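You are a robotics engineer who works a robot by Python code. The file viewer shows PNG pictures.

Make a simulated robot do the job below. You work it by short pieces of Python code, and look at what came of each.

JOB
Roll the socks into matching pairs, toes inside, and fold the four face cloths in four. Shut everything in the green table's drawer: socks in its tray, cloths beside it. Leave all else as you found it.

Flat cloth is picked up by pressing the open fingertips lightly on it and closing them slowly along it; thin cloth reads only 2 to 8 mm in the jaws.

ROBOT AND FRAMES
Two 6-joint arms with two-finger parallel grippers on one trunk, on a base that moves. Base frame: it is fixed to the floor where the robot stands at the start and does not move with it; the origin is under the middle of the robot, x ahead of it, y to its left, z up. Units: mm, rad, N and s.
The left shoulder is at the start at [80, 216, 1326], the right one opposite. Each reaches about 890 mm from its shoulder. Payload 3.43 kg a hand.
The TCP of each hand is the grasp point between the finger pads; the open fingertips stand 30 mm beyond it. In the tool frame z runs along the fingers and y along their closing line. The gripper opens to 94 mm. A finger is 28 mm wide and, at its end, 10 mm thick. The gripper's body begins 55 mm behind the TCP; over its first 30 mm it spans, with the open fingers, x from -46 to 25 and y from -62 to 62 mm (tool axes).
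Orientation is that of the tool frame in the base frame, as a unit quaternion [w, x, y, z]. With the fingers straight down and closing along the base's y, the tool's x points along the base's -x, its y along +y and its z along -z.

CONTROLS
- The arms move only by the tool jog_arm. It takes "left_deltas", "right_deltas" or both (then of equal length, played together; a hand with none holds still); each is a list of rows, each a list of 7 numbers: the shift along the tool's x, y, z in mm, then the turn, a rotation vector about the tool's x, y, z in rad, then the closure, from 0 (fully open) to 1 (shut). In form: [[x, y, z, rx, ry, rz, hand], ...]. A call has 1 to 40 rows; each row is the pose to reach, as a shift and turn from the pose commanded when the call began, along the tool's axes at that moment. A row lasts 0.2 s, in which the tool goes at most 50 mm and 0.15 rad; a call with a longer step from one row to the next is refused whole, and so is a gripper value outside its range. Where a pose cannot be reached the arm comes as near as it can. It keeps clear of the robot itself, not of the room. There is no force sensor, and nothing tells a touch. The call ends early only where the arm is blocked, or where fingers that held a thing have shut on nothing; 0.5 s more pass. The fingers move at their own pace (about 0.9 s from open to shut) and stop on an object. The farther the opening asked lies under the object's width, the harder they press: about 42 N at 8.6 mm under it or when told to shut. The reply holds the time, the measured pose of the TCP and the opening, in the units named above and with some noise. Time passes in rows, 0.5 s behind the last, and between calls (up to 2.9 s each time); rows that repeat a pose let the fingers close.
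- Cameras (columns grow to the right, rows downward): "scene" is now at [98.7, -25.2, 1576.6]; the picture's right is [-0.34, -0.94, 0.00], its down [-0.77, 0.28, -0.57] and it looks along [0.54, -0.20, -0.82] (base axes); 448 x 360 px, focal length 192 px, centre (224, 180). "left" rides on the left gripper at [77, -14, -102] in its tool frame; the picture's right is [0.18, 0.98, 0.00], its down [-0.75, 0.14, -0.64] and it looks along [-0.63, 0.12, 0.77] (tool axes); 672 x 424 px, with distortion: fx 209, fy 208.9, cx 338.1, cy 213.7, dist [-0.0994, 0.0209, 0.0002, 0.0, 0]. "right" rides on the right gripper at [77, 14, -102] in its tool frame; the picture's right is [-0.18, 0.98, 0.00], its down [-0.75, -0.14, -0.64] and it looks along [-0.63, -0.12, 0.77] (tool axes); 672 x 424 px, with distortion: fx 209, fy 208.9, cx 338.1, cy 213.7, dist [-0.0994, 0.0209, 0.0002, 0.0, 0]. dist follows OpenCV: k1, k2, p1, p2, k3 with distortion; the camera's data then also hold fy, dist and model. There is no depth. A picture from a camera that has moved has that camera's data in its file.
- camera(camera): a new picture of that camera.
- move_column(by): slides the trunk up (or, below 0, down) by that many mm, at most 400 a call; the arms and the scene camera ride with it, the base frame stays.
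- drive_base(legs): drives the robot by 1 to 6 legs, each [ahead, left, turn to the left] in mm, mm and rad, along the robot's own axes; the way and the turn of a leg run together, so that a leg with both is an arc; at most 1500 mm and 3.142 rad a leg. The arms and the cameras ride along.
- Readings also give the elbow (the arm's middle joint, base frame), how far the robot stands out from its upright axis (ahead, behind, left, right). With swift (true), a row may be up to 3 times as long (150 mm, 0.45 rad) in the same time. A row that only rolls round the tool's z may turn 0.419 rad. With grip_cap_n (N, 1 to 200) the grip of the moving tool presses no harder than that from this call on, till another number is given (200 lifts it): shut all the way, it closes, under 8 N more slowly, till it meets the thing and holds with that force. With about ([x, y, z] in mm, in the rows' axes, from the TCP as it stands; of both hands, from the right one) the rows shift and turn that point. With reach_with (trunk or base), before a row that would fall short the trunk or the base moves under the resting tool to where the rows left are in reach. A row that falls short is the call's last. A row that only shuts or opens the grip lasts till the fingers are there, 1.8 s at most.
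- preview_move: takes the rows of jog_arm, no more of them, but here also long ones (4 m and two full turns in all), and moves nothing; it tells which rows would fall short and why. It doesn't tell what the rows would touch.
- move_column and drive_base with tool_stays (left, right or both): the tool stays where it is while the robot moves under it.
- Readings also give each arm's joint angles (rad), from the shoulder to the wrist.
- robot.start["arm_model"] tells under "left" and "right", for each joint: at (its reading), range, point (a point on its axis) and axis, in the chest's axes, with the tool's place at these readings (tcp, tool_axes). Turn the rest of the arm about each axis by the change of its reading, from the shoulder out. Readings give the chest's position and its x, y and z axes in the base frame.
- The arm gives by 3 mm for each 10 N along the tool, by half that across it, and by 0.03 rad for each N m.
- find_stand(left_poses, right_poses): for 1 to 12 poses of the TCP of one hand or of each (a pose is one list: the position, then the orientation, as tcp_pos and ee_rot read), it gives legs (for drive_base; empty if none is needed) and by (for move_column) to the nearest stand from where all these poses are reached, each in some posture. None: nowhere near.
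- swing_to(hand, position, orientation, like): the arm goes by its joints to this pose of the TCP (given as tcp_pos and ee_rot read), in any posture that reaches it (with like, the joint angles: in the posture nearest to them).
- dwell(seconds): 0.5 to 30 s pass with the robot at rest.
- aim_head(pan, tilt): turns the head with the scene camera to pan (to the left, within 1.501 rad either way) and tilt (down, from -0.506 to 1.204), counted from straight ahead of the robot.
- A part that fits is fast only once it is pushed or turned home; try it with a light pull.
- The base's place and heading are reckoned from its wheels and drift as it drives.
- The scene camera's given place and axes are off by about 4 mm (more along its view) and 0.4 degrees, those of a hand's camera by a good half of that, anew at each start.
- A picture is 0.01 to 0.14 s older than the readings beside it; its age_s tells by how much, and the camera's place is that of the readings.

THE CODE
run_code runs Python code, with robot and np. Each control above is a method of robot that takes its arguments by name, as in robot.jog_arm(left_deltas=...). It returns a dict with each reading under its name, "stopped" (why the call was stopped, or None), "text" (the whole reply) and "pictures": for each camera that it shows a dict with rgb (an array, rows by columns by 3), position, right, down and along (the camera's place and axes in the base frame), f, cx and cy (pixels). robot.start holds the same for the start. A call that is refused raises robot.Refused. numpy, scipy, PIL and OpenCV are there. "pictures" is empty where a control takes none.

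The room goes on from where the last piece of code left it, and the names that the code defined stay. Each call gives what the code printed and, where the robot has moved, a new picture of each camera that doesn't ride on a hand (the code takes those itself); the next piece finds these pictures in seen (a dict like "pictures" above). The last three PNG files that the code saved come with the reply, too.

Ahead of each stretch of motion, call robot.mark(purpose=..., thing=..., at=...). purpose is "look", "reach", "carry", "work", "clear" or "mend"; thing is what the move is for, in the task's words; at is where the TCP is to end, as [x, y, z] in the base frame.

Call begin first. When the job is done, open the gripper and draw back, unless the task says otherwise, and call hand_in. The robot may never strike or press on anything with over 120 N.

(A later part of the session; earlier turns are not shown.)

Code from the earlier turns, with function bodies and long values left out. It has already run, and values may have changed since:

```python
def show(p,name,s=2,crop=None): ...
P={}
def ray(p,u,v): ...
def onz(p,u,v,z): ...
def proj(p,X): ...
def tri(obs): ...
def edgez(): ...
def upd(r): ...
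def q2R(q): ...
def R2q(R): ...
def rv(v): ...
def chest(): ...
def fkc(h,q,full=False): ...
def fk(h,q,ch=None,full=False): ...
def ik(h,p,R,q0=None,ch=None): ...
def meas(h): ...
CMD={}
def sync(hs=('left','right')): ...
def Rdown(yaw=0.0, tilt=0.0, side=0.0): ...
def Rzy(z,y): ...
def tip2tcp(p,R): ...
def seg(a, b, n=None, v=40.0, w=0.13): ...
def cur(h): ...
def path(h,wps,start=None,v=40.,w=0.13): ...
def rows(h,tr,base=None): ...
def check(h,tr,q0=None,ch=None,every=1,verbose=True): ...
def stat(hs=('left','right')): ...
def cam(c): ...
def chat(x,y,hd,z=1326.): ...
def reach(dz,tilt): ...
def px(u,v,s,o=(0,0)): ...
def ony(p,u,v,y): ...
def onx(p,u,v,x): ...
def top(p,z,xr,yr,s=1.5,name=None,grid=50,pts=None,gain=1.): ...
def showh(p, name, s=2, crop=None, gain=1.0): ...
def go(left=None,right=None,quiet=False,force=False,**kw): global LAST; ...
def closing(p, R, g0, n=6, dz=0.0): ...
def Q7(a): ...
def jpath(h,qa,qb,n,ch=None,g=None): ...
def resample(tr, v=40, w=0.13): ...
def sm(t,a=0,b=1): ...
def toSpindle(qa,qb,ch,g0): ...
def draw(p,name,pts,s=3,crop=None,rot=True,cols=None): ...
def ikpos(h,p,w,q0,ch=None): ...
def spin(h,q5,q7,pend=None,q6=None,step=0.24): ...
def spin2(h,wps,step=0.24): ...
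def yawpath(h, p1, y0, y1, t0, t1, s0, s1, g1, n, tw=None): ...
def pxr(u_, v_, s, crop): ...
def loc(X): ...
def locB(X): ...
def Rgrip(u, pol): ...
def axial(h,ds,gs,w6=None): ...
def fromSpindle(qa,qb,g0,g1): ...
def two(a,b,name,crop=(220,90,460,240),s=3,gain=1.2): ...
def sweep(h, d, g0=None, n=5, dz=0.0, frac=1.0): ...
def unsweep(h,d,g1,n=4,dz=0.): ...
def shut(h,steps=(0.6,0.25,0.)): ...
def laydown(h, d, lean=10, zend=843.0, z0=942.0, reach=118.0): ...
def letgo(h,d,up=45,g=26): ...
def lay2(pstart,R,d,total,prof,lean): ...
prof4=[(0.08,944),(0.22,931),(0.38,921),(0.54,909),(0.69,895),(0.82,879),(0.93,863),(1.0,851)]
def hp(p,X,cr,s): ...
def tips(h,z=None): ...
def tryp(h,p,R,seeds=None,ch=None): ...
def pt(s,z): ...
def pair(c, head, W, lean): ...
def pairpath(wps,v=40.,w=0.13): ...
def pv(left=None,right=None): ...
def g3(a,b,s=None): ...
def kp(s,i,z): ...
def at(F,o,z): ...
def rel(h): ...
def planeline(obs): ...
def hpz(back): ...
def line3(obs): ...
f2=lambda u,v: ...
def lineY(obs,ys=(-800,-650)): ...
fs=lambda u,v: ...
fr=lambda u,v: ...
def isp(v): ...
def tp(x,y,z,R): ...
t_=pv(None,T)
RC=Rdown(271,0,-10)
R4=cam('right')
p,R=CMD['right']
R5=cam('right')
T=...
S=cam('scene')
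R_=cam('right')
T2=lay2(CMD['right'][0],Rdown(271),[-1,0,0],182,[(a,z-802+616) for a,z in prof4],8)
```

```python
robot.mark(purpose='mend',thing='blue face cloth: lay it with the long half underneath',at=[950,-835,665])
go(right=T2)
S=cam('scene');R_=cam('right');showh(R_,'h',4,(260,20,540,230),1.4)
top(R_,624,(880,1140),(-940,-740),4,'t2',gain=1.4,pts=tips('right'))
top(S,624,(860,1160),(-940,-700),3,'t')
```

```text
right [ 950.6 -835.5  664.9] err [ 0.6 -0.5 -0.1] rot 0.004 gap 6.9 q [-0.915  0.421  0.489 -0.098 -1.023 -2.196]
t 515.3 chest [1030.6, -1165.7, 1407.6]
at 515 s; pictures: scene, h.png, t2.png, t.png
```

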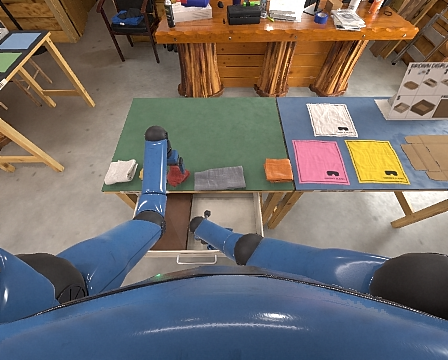

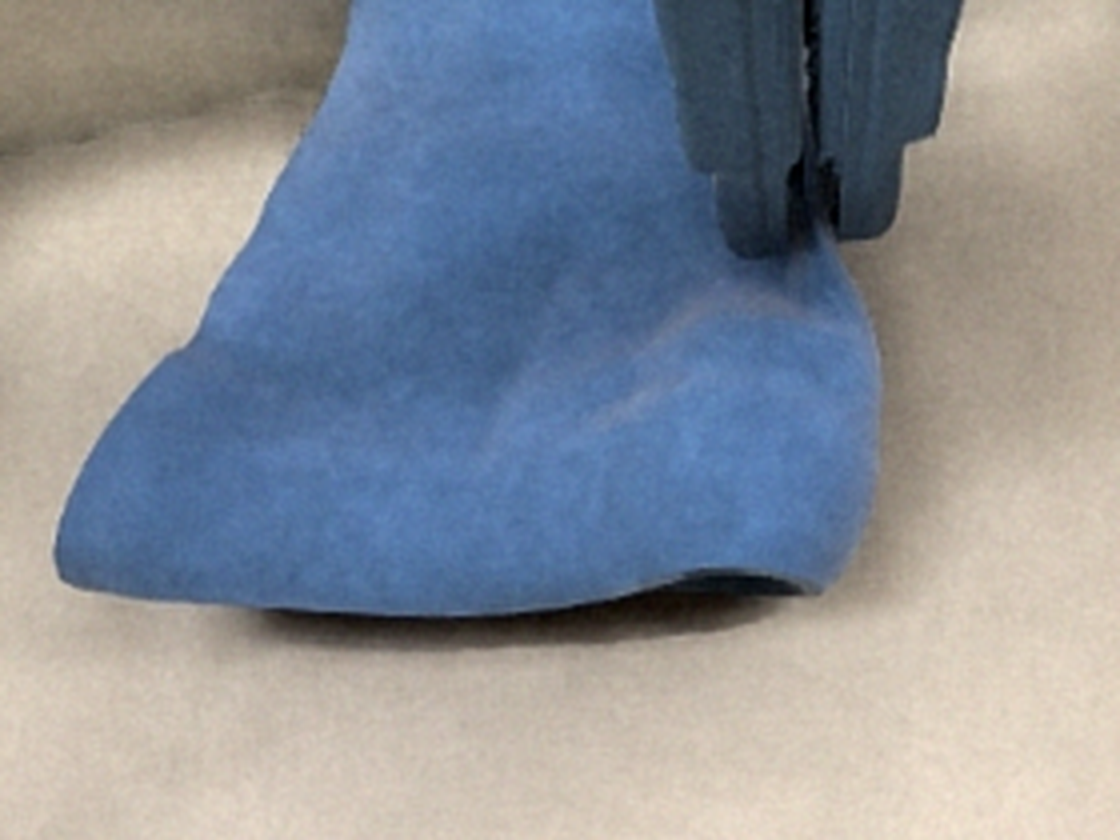

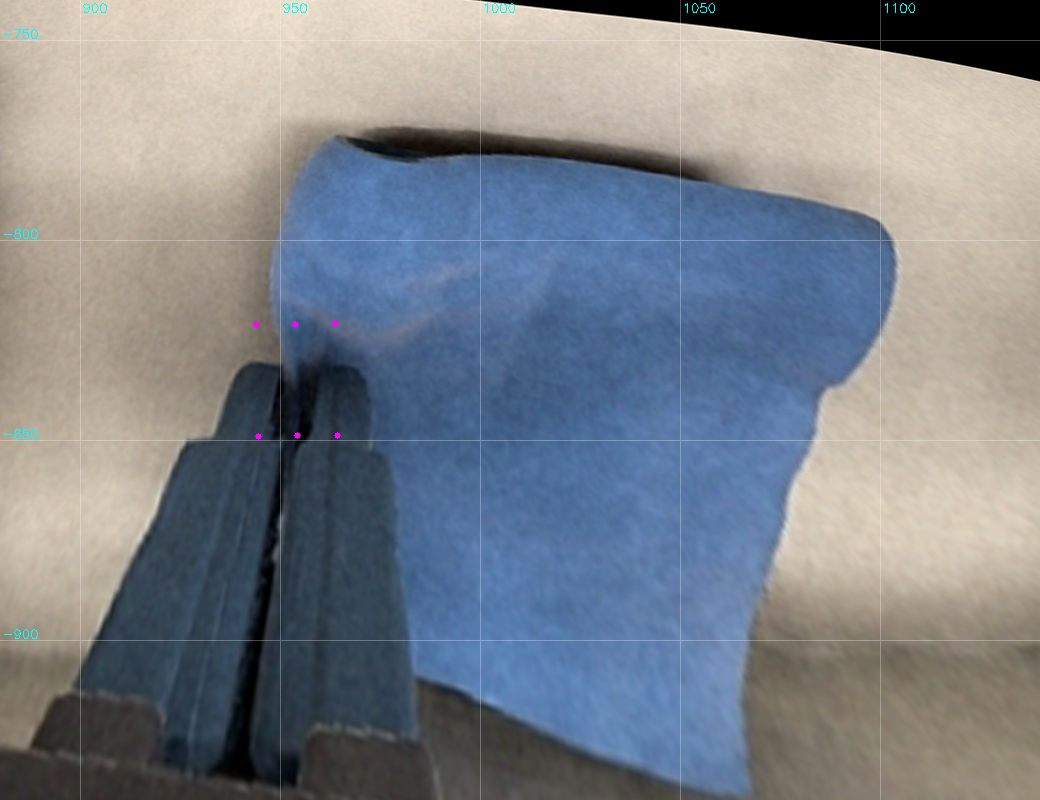

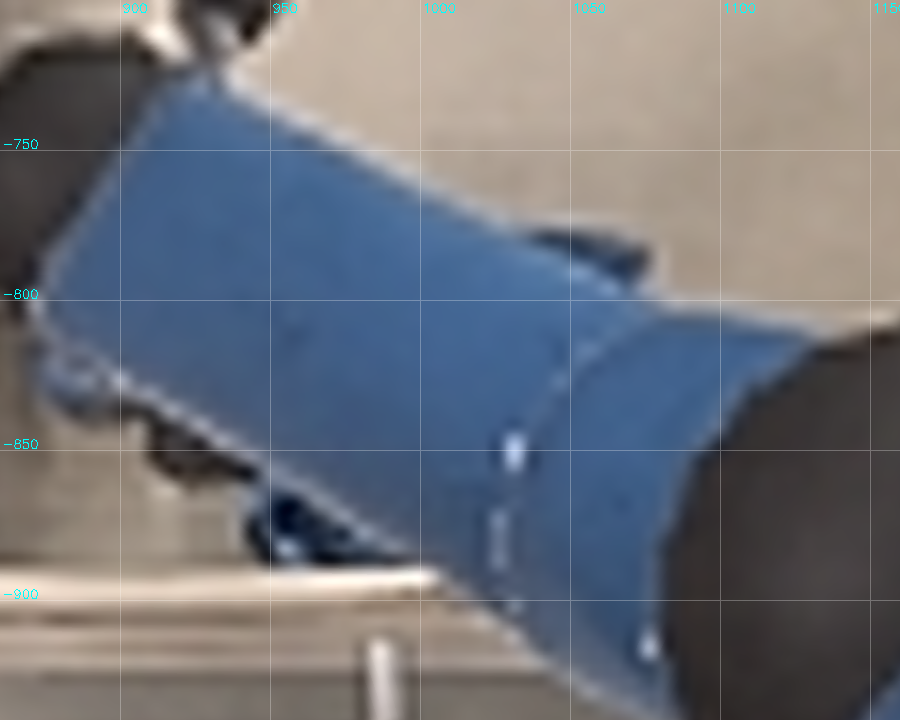

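```python
ims=[cam('right')['rgb'].astype(float) for _ in range(3)];Rm=dict(P['right']);m_=np.mean(ims,0)
Rm['rgb']=np.clip(255*(m_/255)**0.5*1.1,0,255).astype(np.uint8)
showh(Rm,'h',6,(320,40,545,160),1.0)
print(Rm['position'])
print('top end',tri([(S,*proj(S,np.array([1076,-786,624.]))),(R_,*pxr(58,560,4,(260,20,540,230)))]))
```

```text
[ 948.8 -757.9  767.6]
top end (array([1075.3, -792.1,  648.2]), [0.6, 0.6])
at 515 s; pictures: h.png
```

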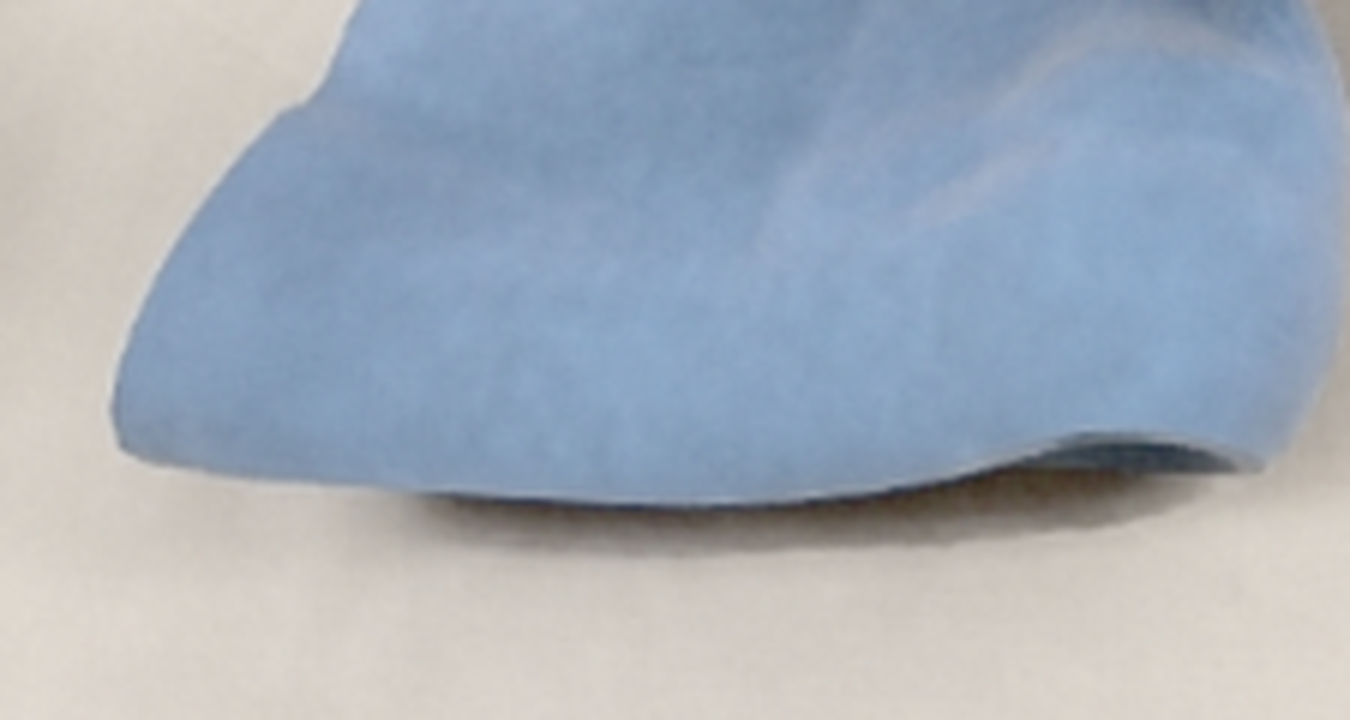

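```python
p,R=CMD['right'];R1=Rdown(274,0,7)
T=[(p+[0,5,0],R1,0.),(p+[-2,7,1],R1,18.),(p+[-5,7,3],R1,36.),(p+[-6,7,10],R1,48.),(p+[-4,7,36],R1,50.)]
T+=path('right',[([1020,-800,745],Rdown(262),50),([1095,-775,765],Rdown(235),50)],start=T[-1],w=0.145)
t_=pv(None,T);print(t_)
go(right=T)
S=cam('scene');R_=cam('right');showh(R_,'h',3,(200,0,600,280),1.4)
top(R_,622,(880,1140),(-940,-720),4,'t2',gain=1.4)
top(S,624,(860,1160),(-940,-700),3,'t')
```

```text
every row is in reach
right [1096.7 -775.8  764.6] err [ 1.7 -0.8 -0.4] rot 0.008 gap 51.0 q [-0.454 -0.005  1.454 -0.002 -1.454 -2.077]
t 518.1 chest [1030.7, -1165.6, 1407.6]
at 518 s; pictures: scene, h.png, t2.png, t.png
```

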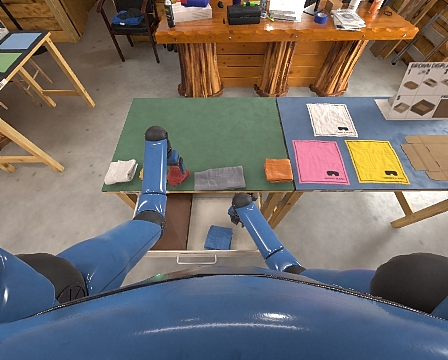

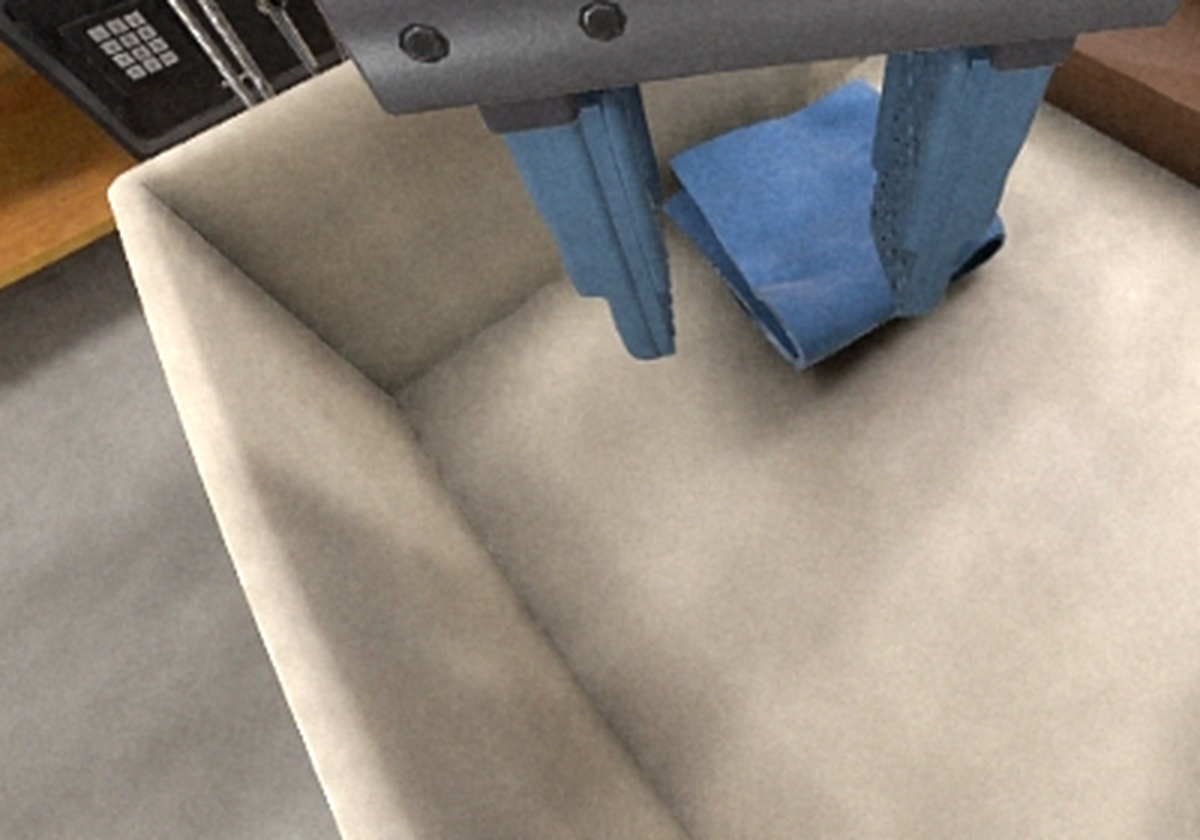

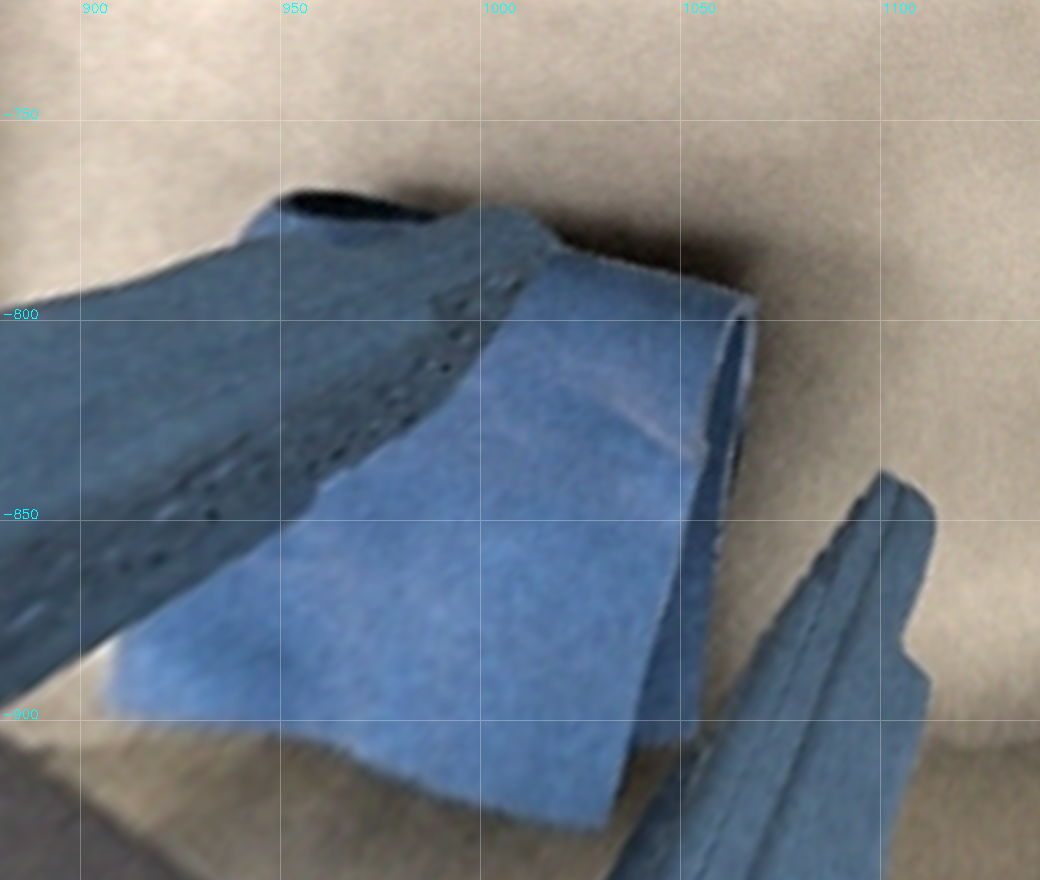

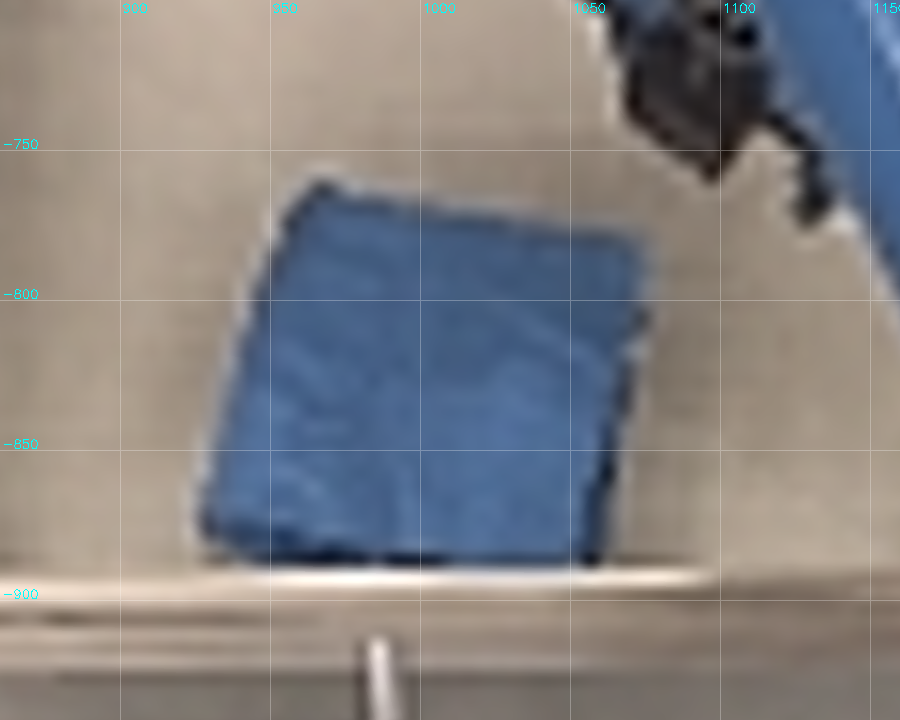

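```python
ims=[cam('right')['rgb'].astype(float) for _ in range(3)];Rm=dict(P['right']);m_=np.mean(ims,0)
Rm['rgb']=np.clip(255*(m_/255)**0.6*1.1,0,255).astype(np.uint8)
cz=(255,140,395,265)
showh(Rm,'h',9,cz,1.0);print(Rm['position'])
```

```text
[1151.9 -720.8  866.5]
at 518 s; pictures: h.png
```

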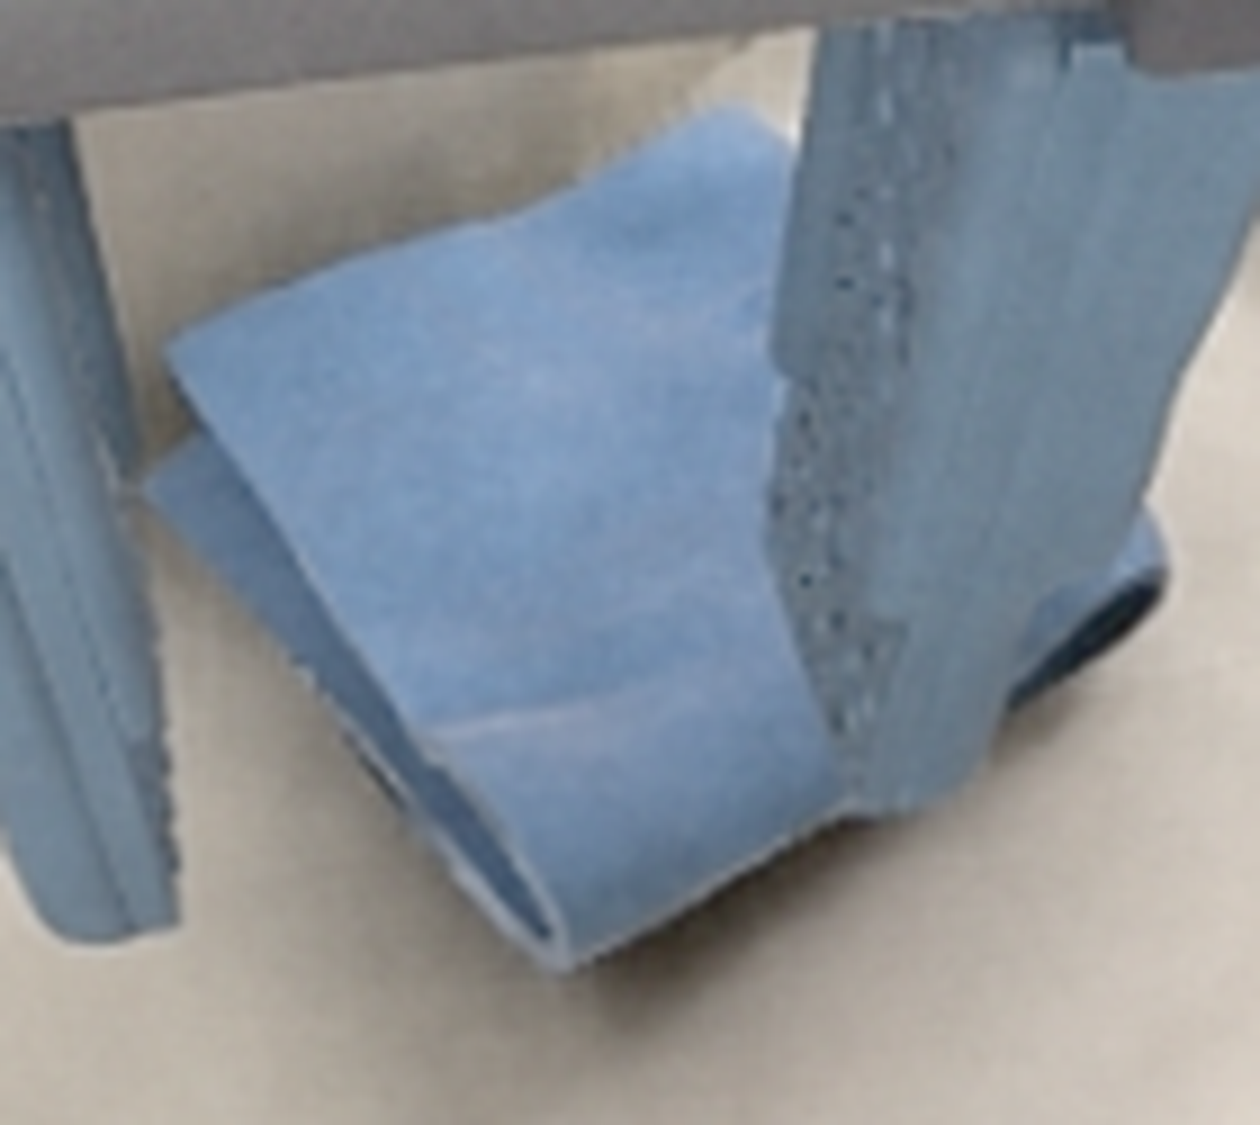

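```python
robot.mark(purpose='look',thing='blue face cloth: its lower half',at=[1085,-772,690])
T=path('right',[([1080,-772,690],Rdown(255,32),70)],w=0.14)
check('right',T);t_=pv(None,T);print(t_)
p,R=T[-1][:2];print('cam',(p+R@np.array([77,14,-102.])).round(),'outer',(p+R@np.array([110,14,-116.])).round(),(p+R@np.array([30,62,-130.])).round(),(p+R@np.array([30,-62,-130.])).round())
if 'every row' in t_:
    go(right=T)
    ims=[cam('right')['rgb'].astype(float) for _ in range(2)];Rm=dict(P['right']);m_=np.mean(ims,0)
    Rm['rgb']=np.clip(255*(m_/255)**0.65*1.1,0,255).astype(np.uint8)
    showh(Rm,'h',4,(130,30,430,230),1.0)
```

```text
right n 5 maxerr 12.1 at 4 min [-0.41  0.06  0.22  0.08 -1.47 -2.72] max [-0.32  0.58  1.33  0.31 -1.25 -2.2 ] end [-0.32  0.58  0.22  0.31 -1.25 -2.72] maxstep 0.43
right hand would fall short: row 5 (row 5: the arm is stretched; short by 8.0 mm and 0.07 rad; the last pose is in reach with the trunk moved by -100.0 mm; with reach_with the robot looks for a place from which the rows are in reach)
cam [1124. -660.  736.] outer [1134. -626.  730.] [1164. -697.  784.] [1045. -665.  784.]
at 518 s; pictures: scene
```

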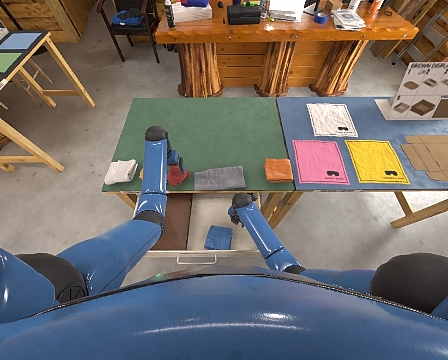

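```python
T=path('right',[([1092,-778,686],Rdown(243,20),70)],w=0.14)
check('right',T);t_=pv(None,T);print(t_)
p,R=T[-1][:2];print('cam',(p+R@np.array([77,14,-102.])).round(),'outer',(p+R@np.array([110,30,-116.])).round(),(p+R@np.array([25,62,-55.])).round(),(p+R@np.array([25,62,-100.])).round())
if 'every row' in t_:
    go(right=T)
    ims=[cam('right')['rgb'].astype(float) for _ in range(2)];Rm=dict(P['right']);m_=np.mean(ims,0)
    Rm['rgb']=np.clip(255*(m_/255)**0.65*1.1,0,255).astype(np.uint8)
    showh(Rm,'h',4,(130,30,430,230),1.0)
```

```text
right n 3 maxerr 0.0 at 2 min [-0.4   0.06  0.77  0.09 -1.42 -2.45] max [-0.32  0.27  1.29  0.25 -1.31 -2.19] end [-0.32  0.27  0.77  0.25 -1.31 -2.45] maxstep 0.31
every row is in reach
cam [1153. -689.  756.] outer [1184. -664.  757.] [1166. -768.  729.] [1173. -755.  771.]
right [1093.1 -778.4  686. ] err [ 1.1 -0.4  0. ] rot 0.006 gap 69.9 q [-0.318  0.272  0.777  0.258 -1.311 -2.457]
t 519.2 chest [1030.7, -1165.9, 1407.6]
at 519 s; pictures: scene, h.png
```

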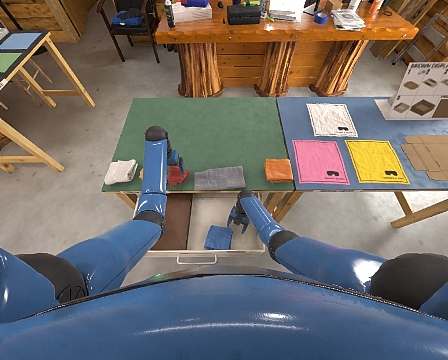

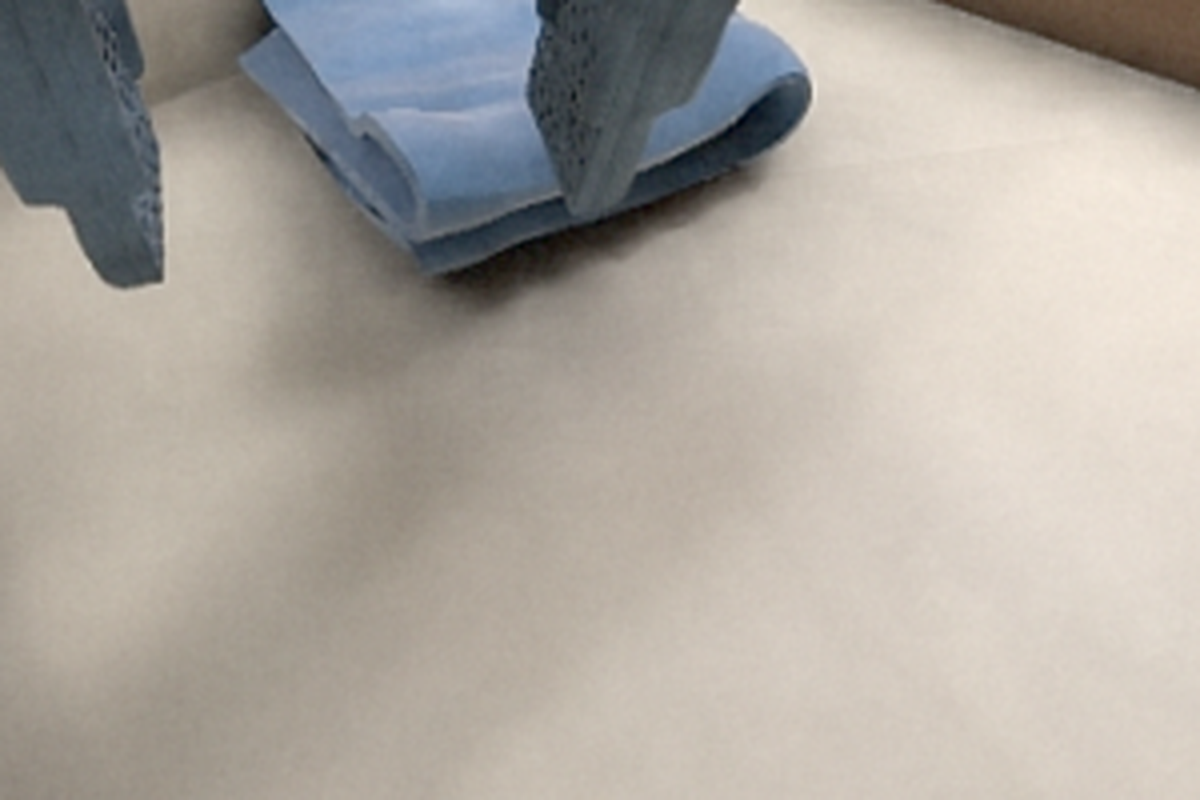

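```python
robot.mark(purpose='carry',thing='blue face cloth: slide it into the front left place',at=[1060,-812,648])
TR=path('right',[([1122,-805,680],Rdown(255,6),56),([1126,-814,648],Rdown(260),56,2),([1058,-810,648],Rdown(266),56,4),([1072,-808,690],Rdown(262),56,2)],w=0.145)
t_=pv(None,TR);print(t_)
go(right=TR)
S=cam('scene');L=cam('left');R_=cam('right')
top(S,624,(820,1240),(-940,-620),2.5,'t')
top(L,835,(570,900),(-660,-460),3.5,'t2',gain=1.15,pts=tips('left'))
top(S,835,(570,900),(-660,-460),3.5,'t3')
```

```text
every row is in reach
right [1073.  -808.4  689.7] err [ 1.  -0.4 -0.3] rot 0.004 gap 55.8 q [-0.562  0.026  1.168 -0.002 -1.197 -2.443]
t 522.0 chest [1030.0, -1165.2, 1407.6]
at 522 s; pictures: scene, t.png, t2.png, t3.png
```

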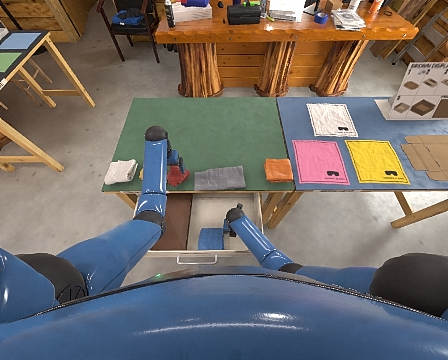

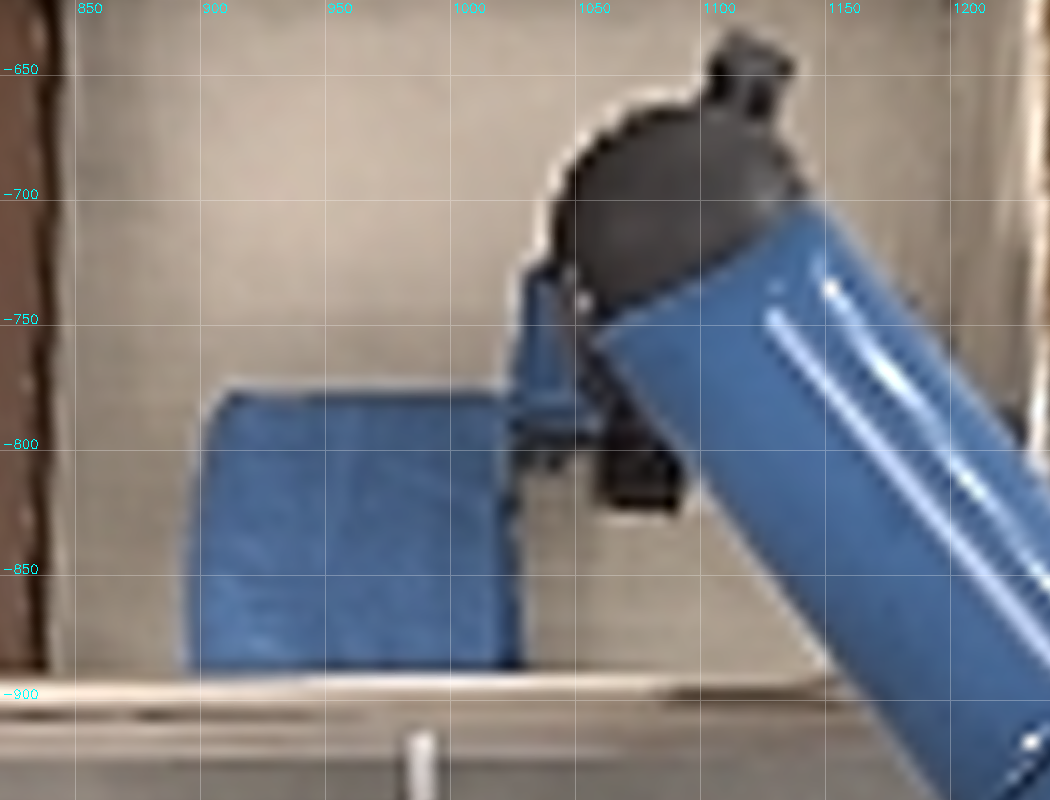

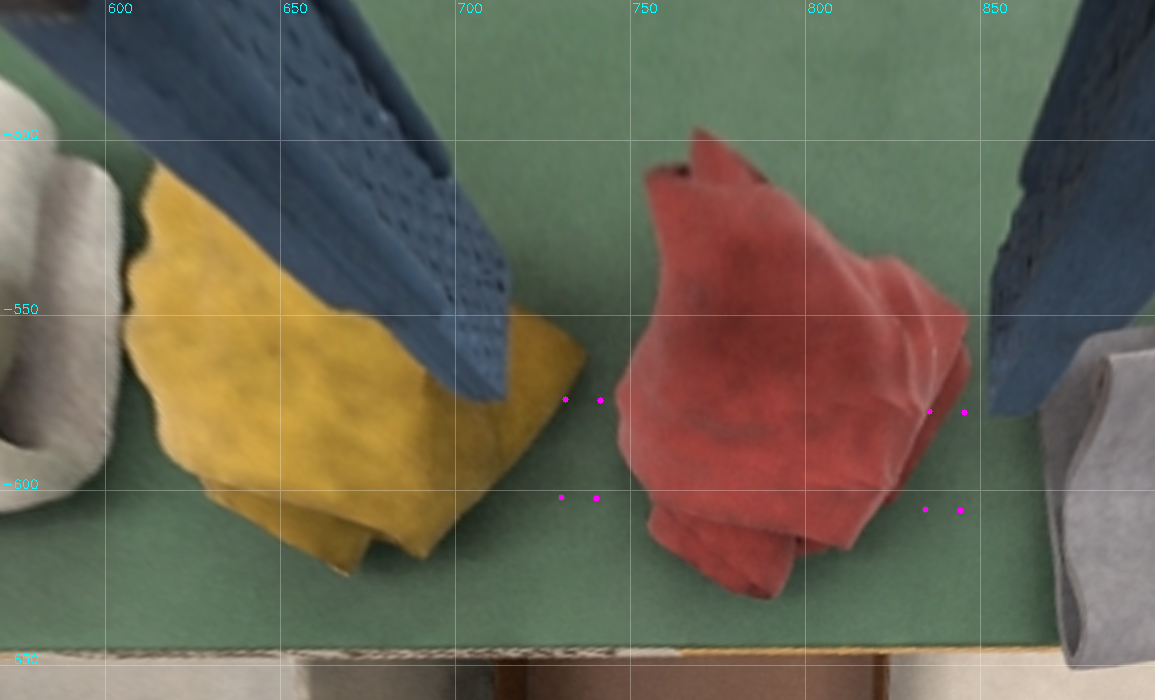

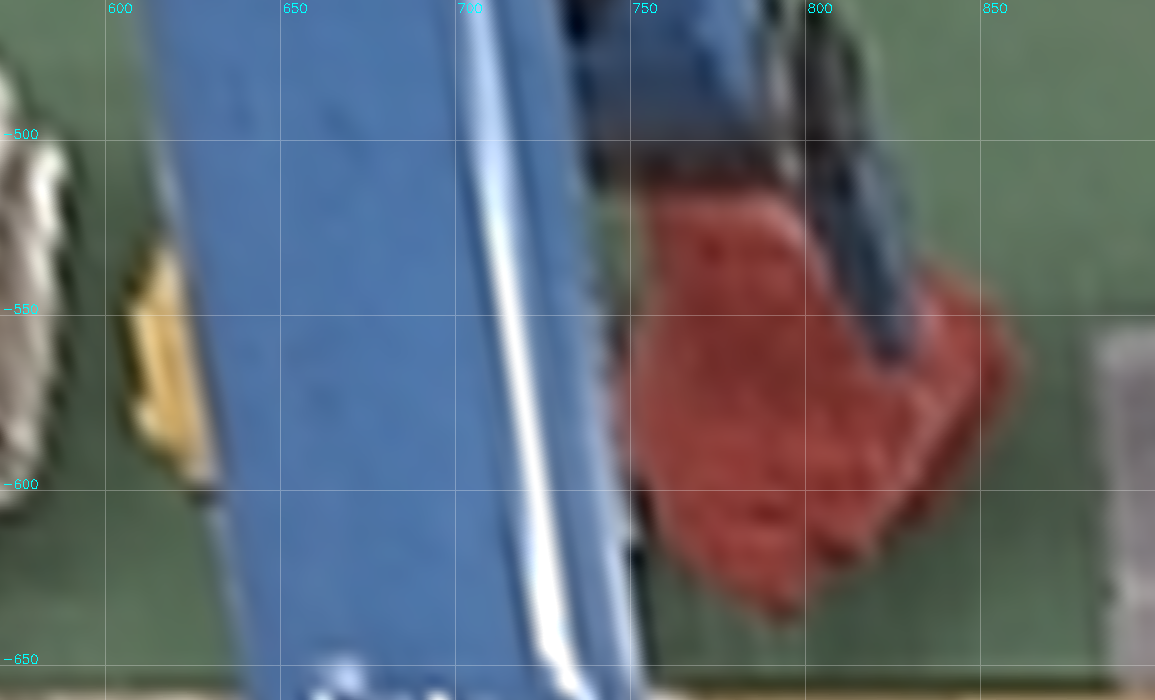

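```python
print(prof4)
stat()
```

```text
[(0.08, 944), (0.22, 931), (0.38, 921), (0.54, 909), (0.69, 895), (0.82, 879), (0.93, 863), (1.0, 851)]
left [ 788.2 -588.9  924.2] err [ 0.2  1.1 -0.8] rot 0.003 gap 93.6 q [ 0.058  0.412  1.398  0.002 -1.81  -0.087]
right [1073.  -808.4  689.7] err [ 1.  -0.4 -0.3] rot 0.004 gap 55.8 q [-0.562  0.026  1.168 -0.002 -1.197 -2.443]
t 522.0 chest [1030.0, -1165.2, 1407.6]
at 522 s; pictures: none, as the robot has not moved
```

```python
ps=cam('scene');pl=cam('left');pr=cam('right')
show(ps,'s',2.5);showh(pl,'l',2)
top(pl,840,(560,900),(-700,-440),3,'tl')
```

```text
at 522 s; pictures: s.png, l.png, tl.png
```

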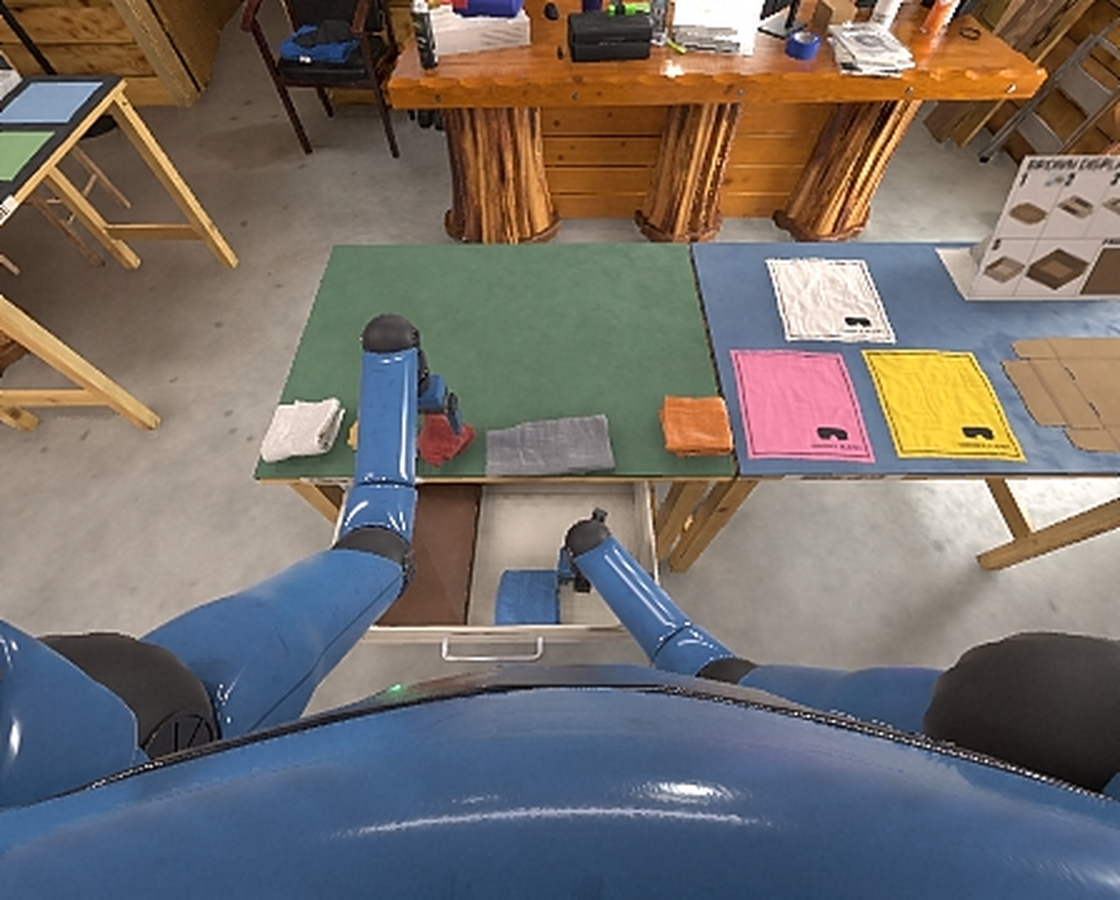

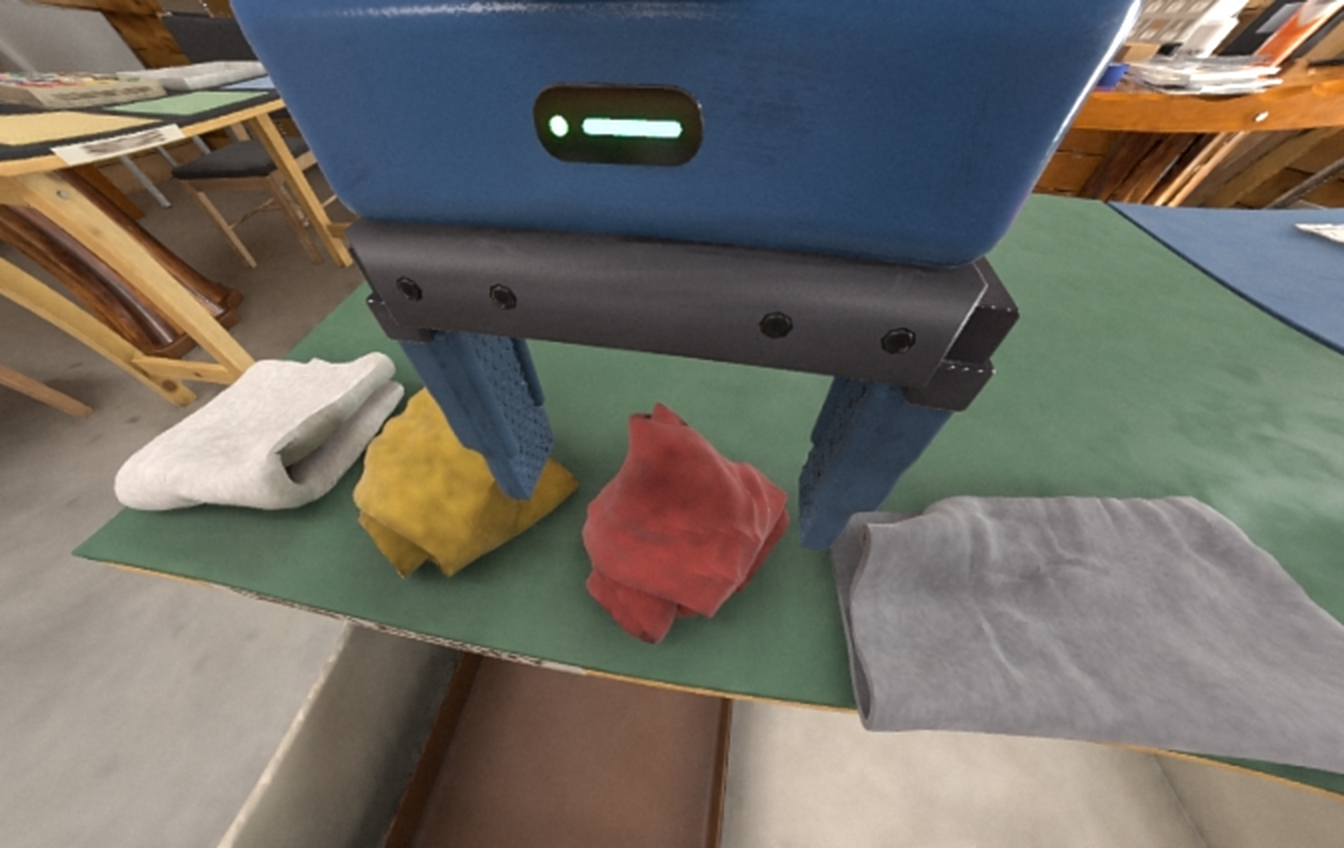

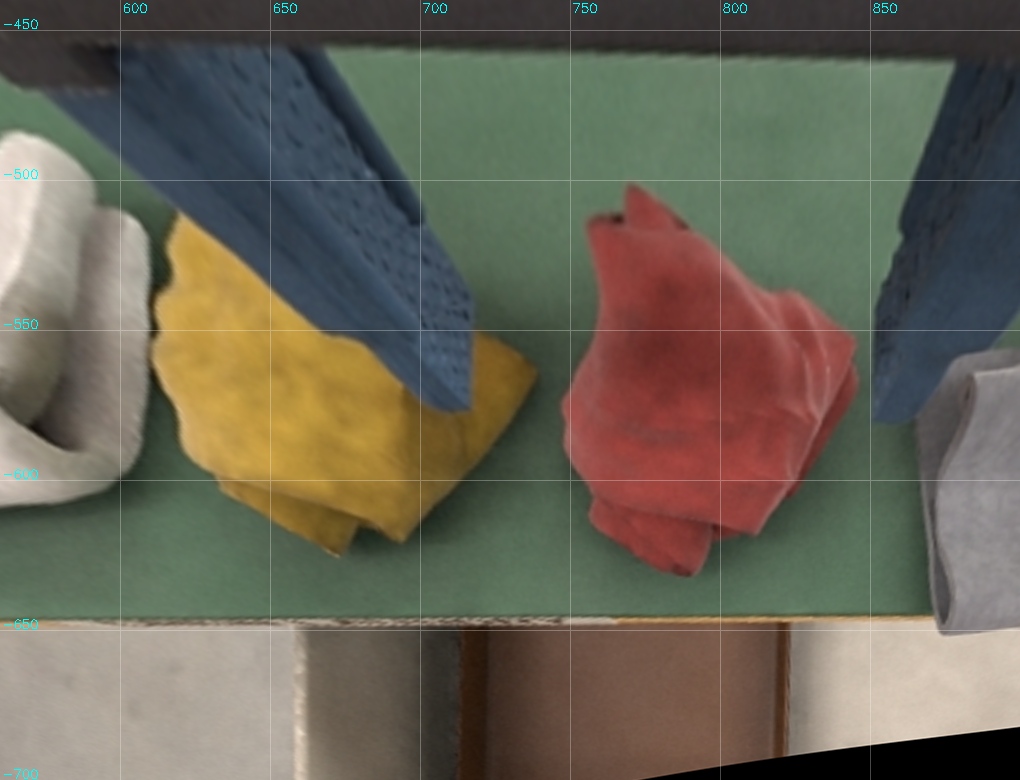

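```python
RL=Rdown(86)
TL=path('left',[((791,-580,880),RL,94),((791,-578,850),RL,94,1),((791,-578,836),RL,94,1),(None,None,94,1),(None,None,78,1),(None,None,62,1),(None,None,48,1),(None,None,48,2)],w=0.145)
TR=path('right',[((1080,-808,740),Rdown(255),56),((1085,-800,815),Rdown(225),54),((1075,-765,870),Rdown(185),52)],w=0.145)
print(len(TL),len(TR));check('left',TL);check('right',TR);print(pv(TL,TR))
```

```text
10 11
left n 10 maxerr 0.0 at 2 min [ 0.05  0.42  1.05 -0.   -1.74 -0.12] max [ 0.05  0.46  1.32 -0.   -1.51 -0.1 ] end [ 0.05  0.46  1.05 -0.   -1.51 -0.12] maxstep 0.12
right n 11 maxerr 0.0 at 0 min [-0.55 -0.08  1.3   0.   -1.78 -2.39] max [-0.49  0.02  1.75  0.   -1.29 -1.17] end [-0.49  0.02  1.75  0.   -1.78 -1.17] maxstep 0.14
every row is in reach
at 522 s; pictures: scene
```

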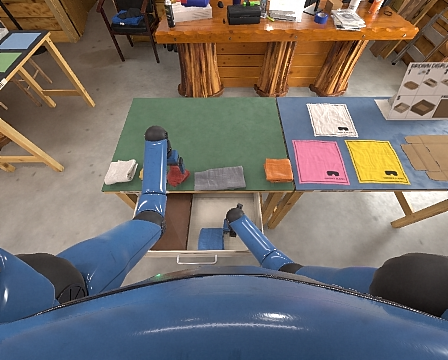

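```python
robot.mark(purpose='reach',thing='red sock roll',at=[791,-578,836])
go(TL,TR)
pl=cam('left');pr=cam('right');showh(pl,'l',2);showh(pr,'r',2)
```

```text
left [ 791.7 -577.1  835.7] err [ 0.7  0.9 -0.3] rot 0.004 gap 48.3 q [ 0.051  0.461  1.042  0.002 -1.503 -0.113]
right [1075.7 -765.4  870.1] err [ 0.7 -0.4  0.1] rot 0.003 gap 52.8 q [-0.492  0.023  1.756 -0.002 -1.777 -1.171]
t 524.8 chest [1030.5, -1165.9, 1407.6]
at 526 s; pictures: scene, l.png, r.png
```

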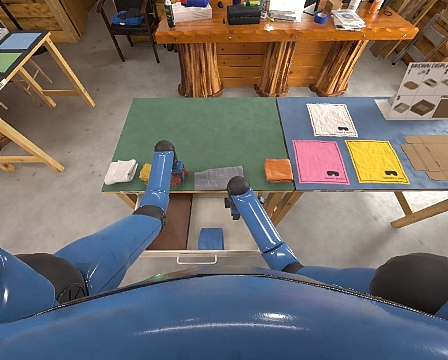

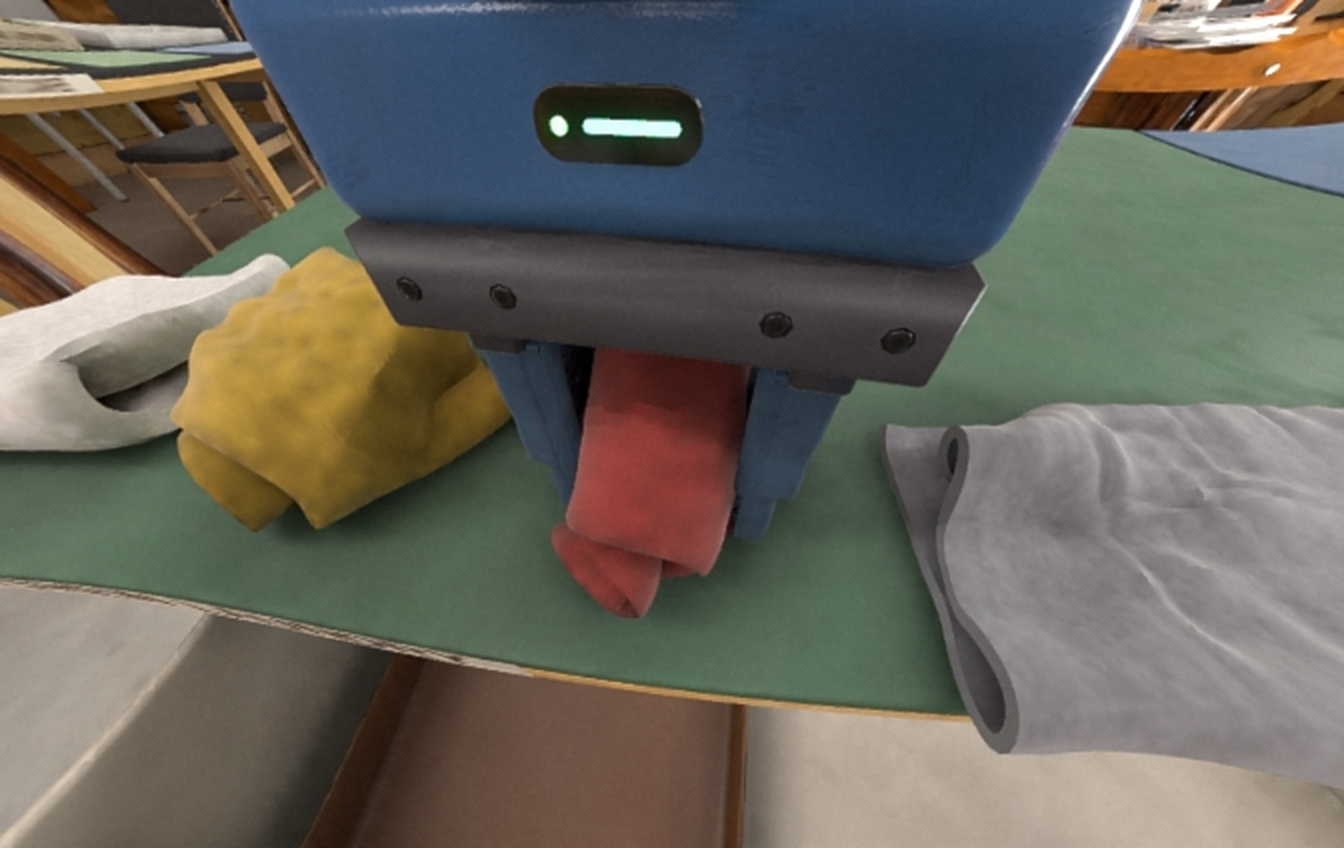

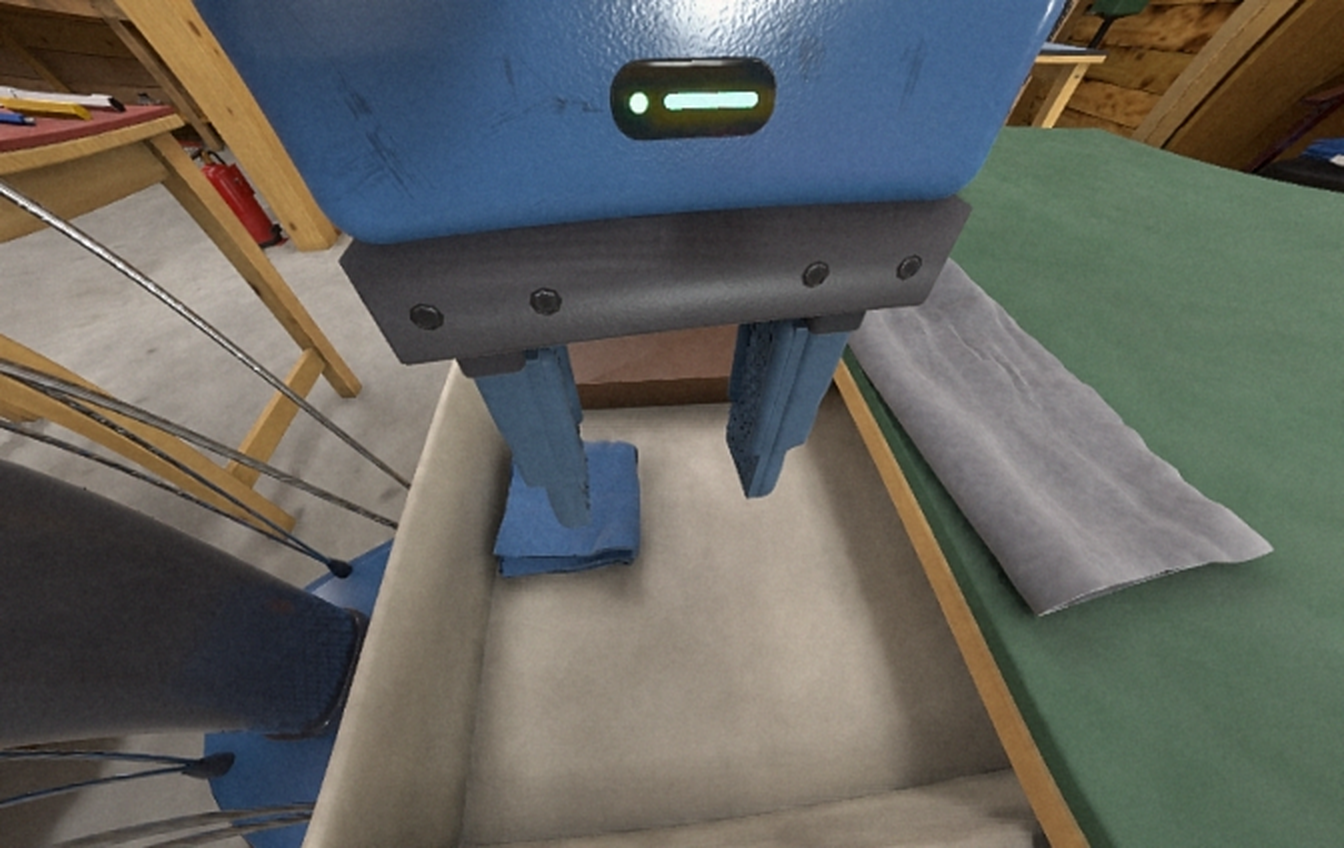

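```python
robot.mark(purpose='carry',thing='red sock roll',at=[778,-735,663])
TL=path('left',[(None,None,33,1),(None,None,33,1),((791,-582,850),RL,33,1),((790,-600,868),Rdown(86,0,3),33,1)],w=0.145)
go(TL)
pl=cam('left');pr=cam('right');ps=cam('scene');showh(pl,'l',2);show(ps,'s',6,(130,130,280,260))
```

```text
left [ 790.5 -599.   867.3] err [ 0.5  1.  -0.7] rot 0.002 gap 33.0 q [ 0.031  0.372  1.281 -0.051 -1.649 -0.103]
t 527.6 chest [1030.4, -1165.2, 1407.6]
at 528 s; pictures: scene, l.png, s.png
```

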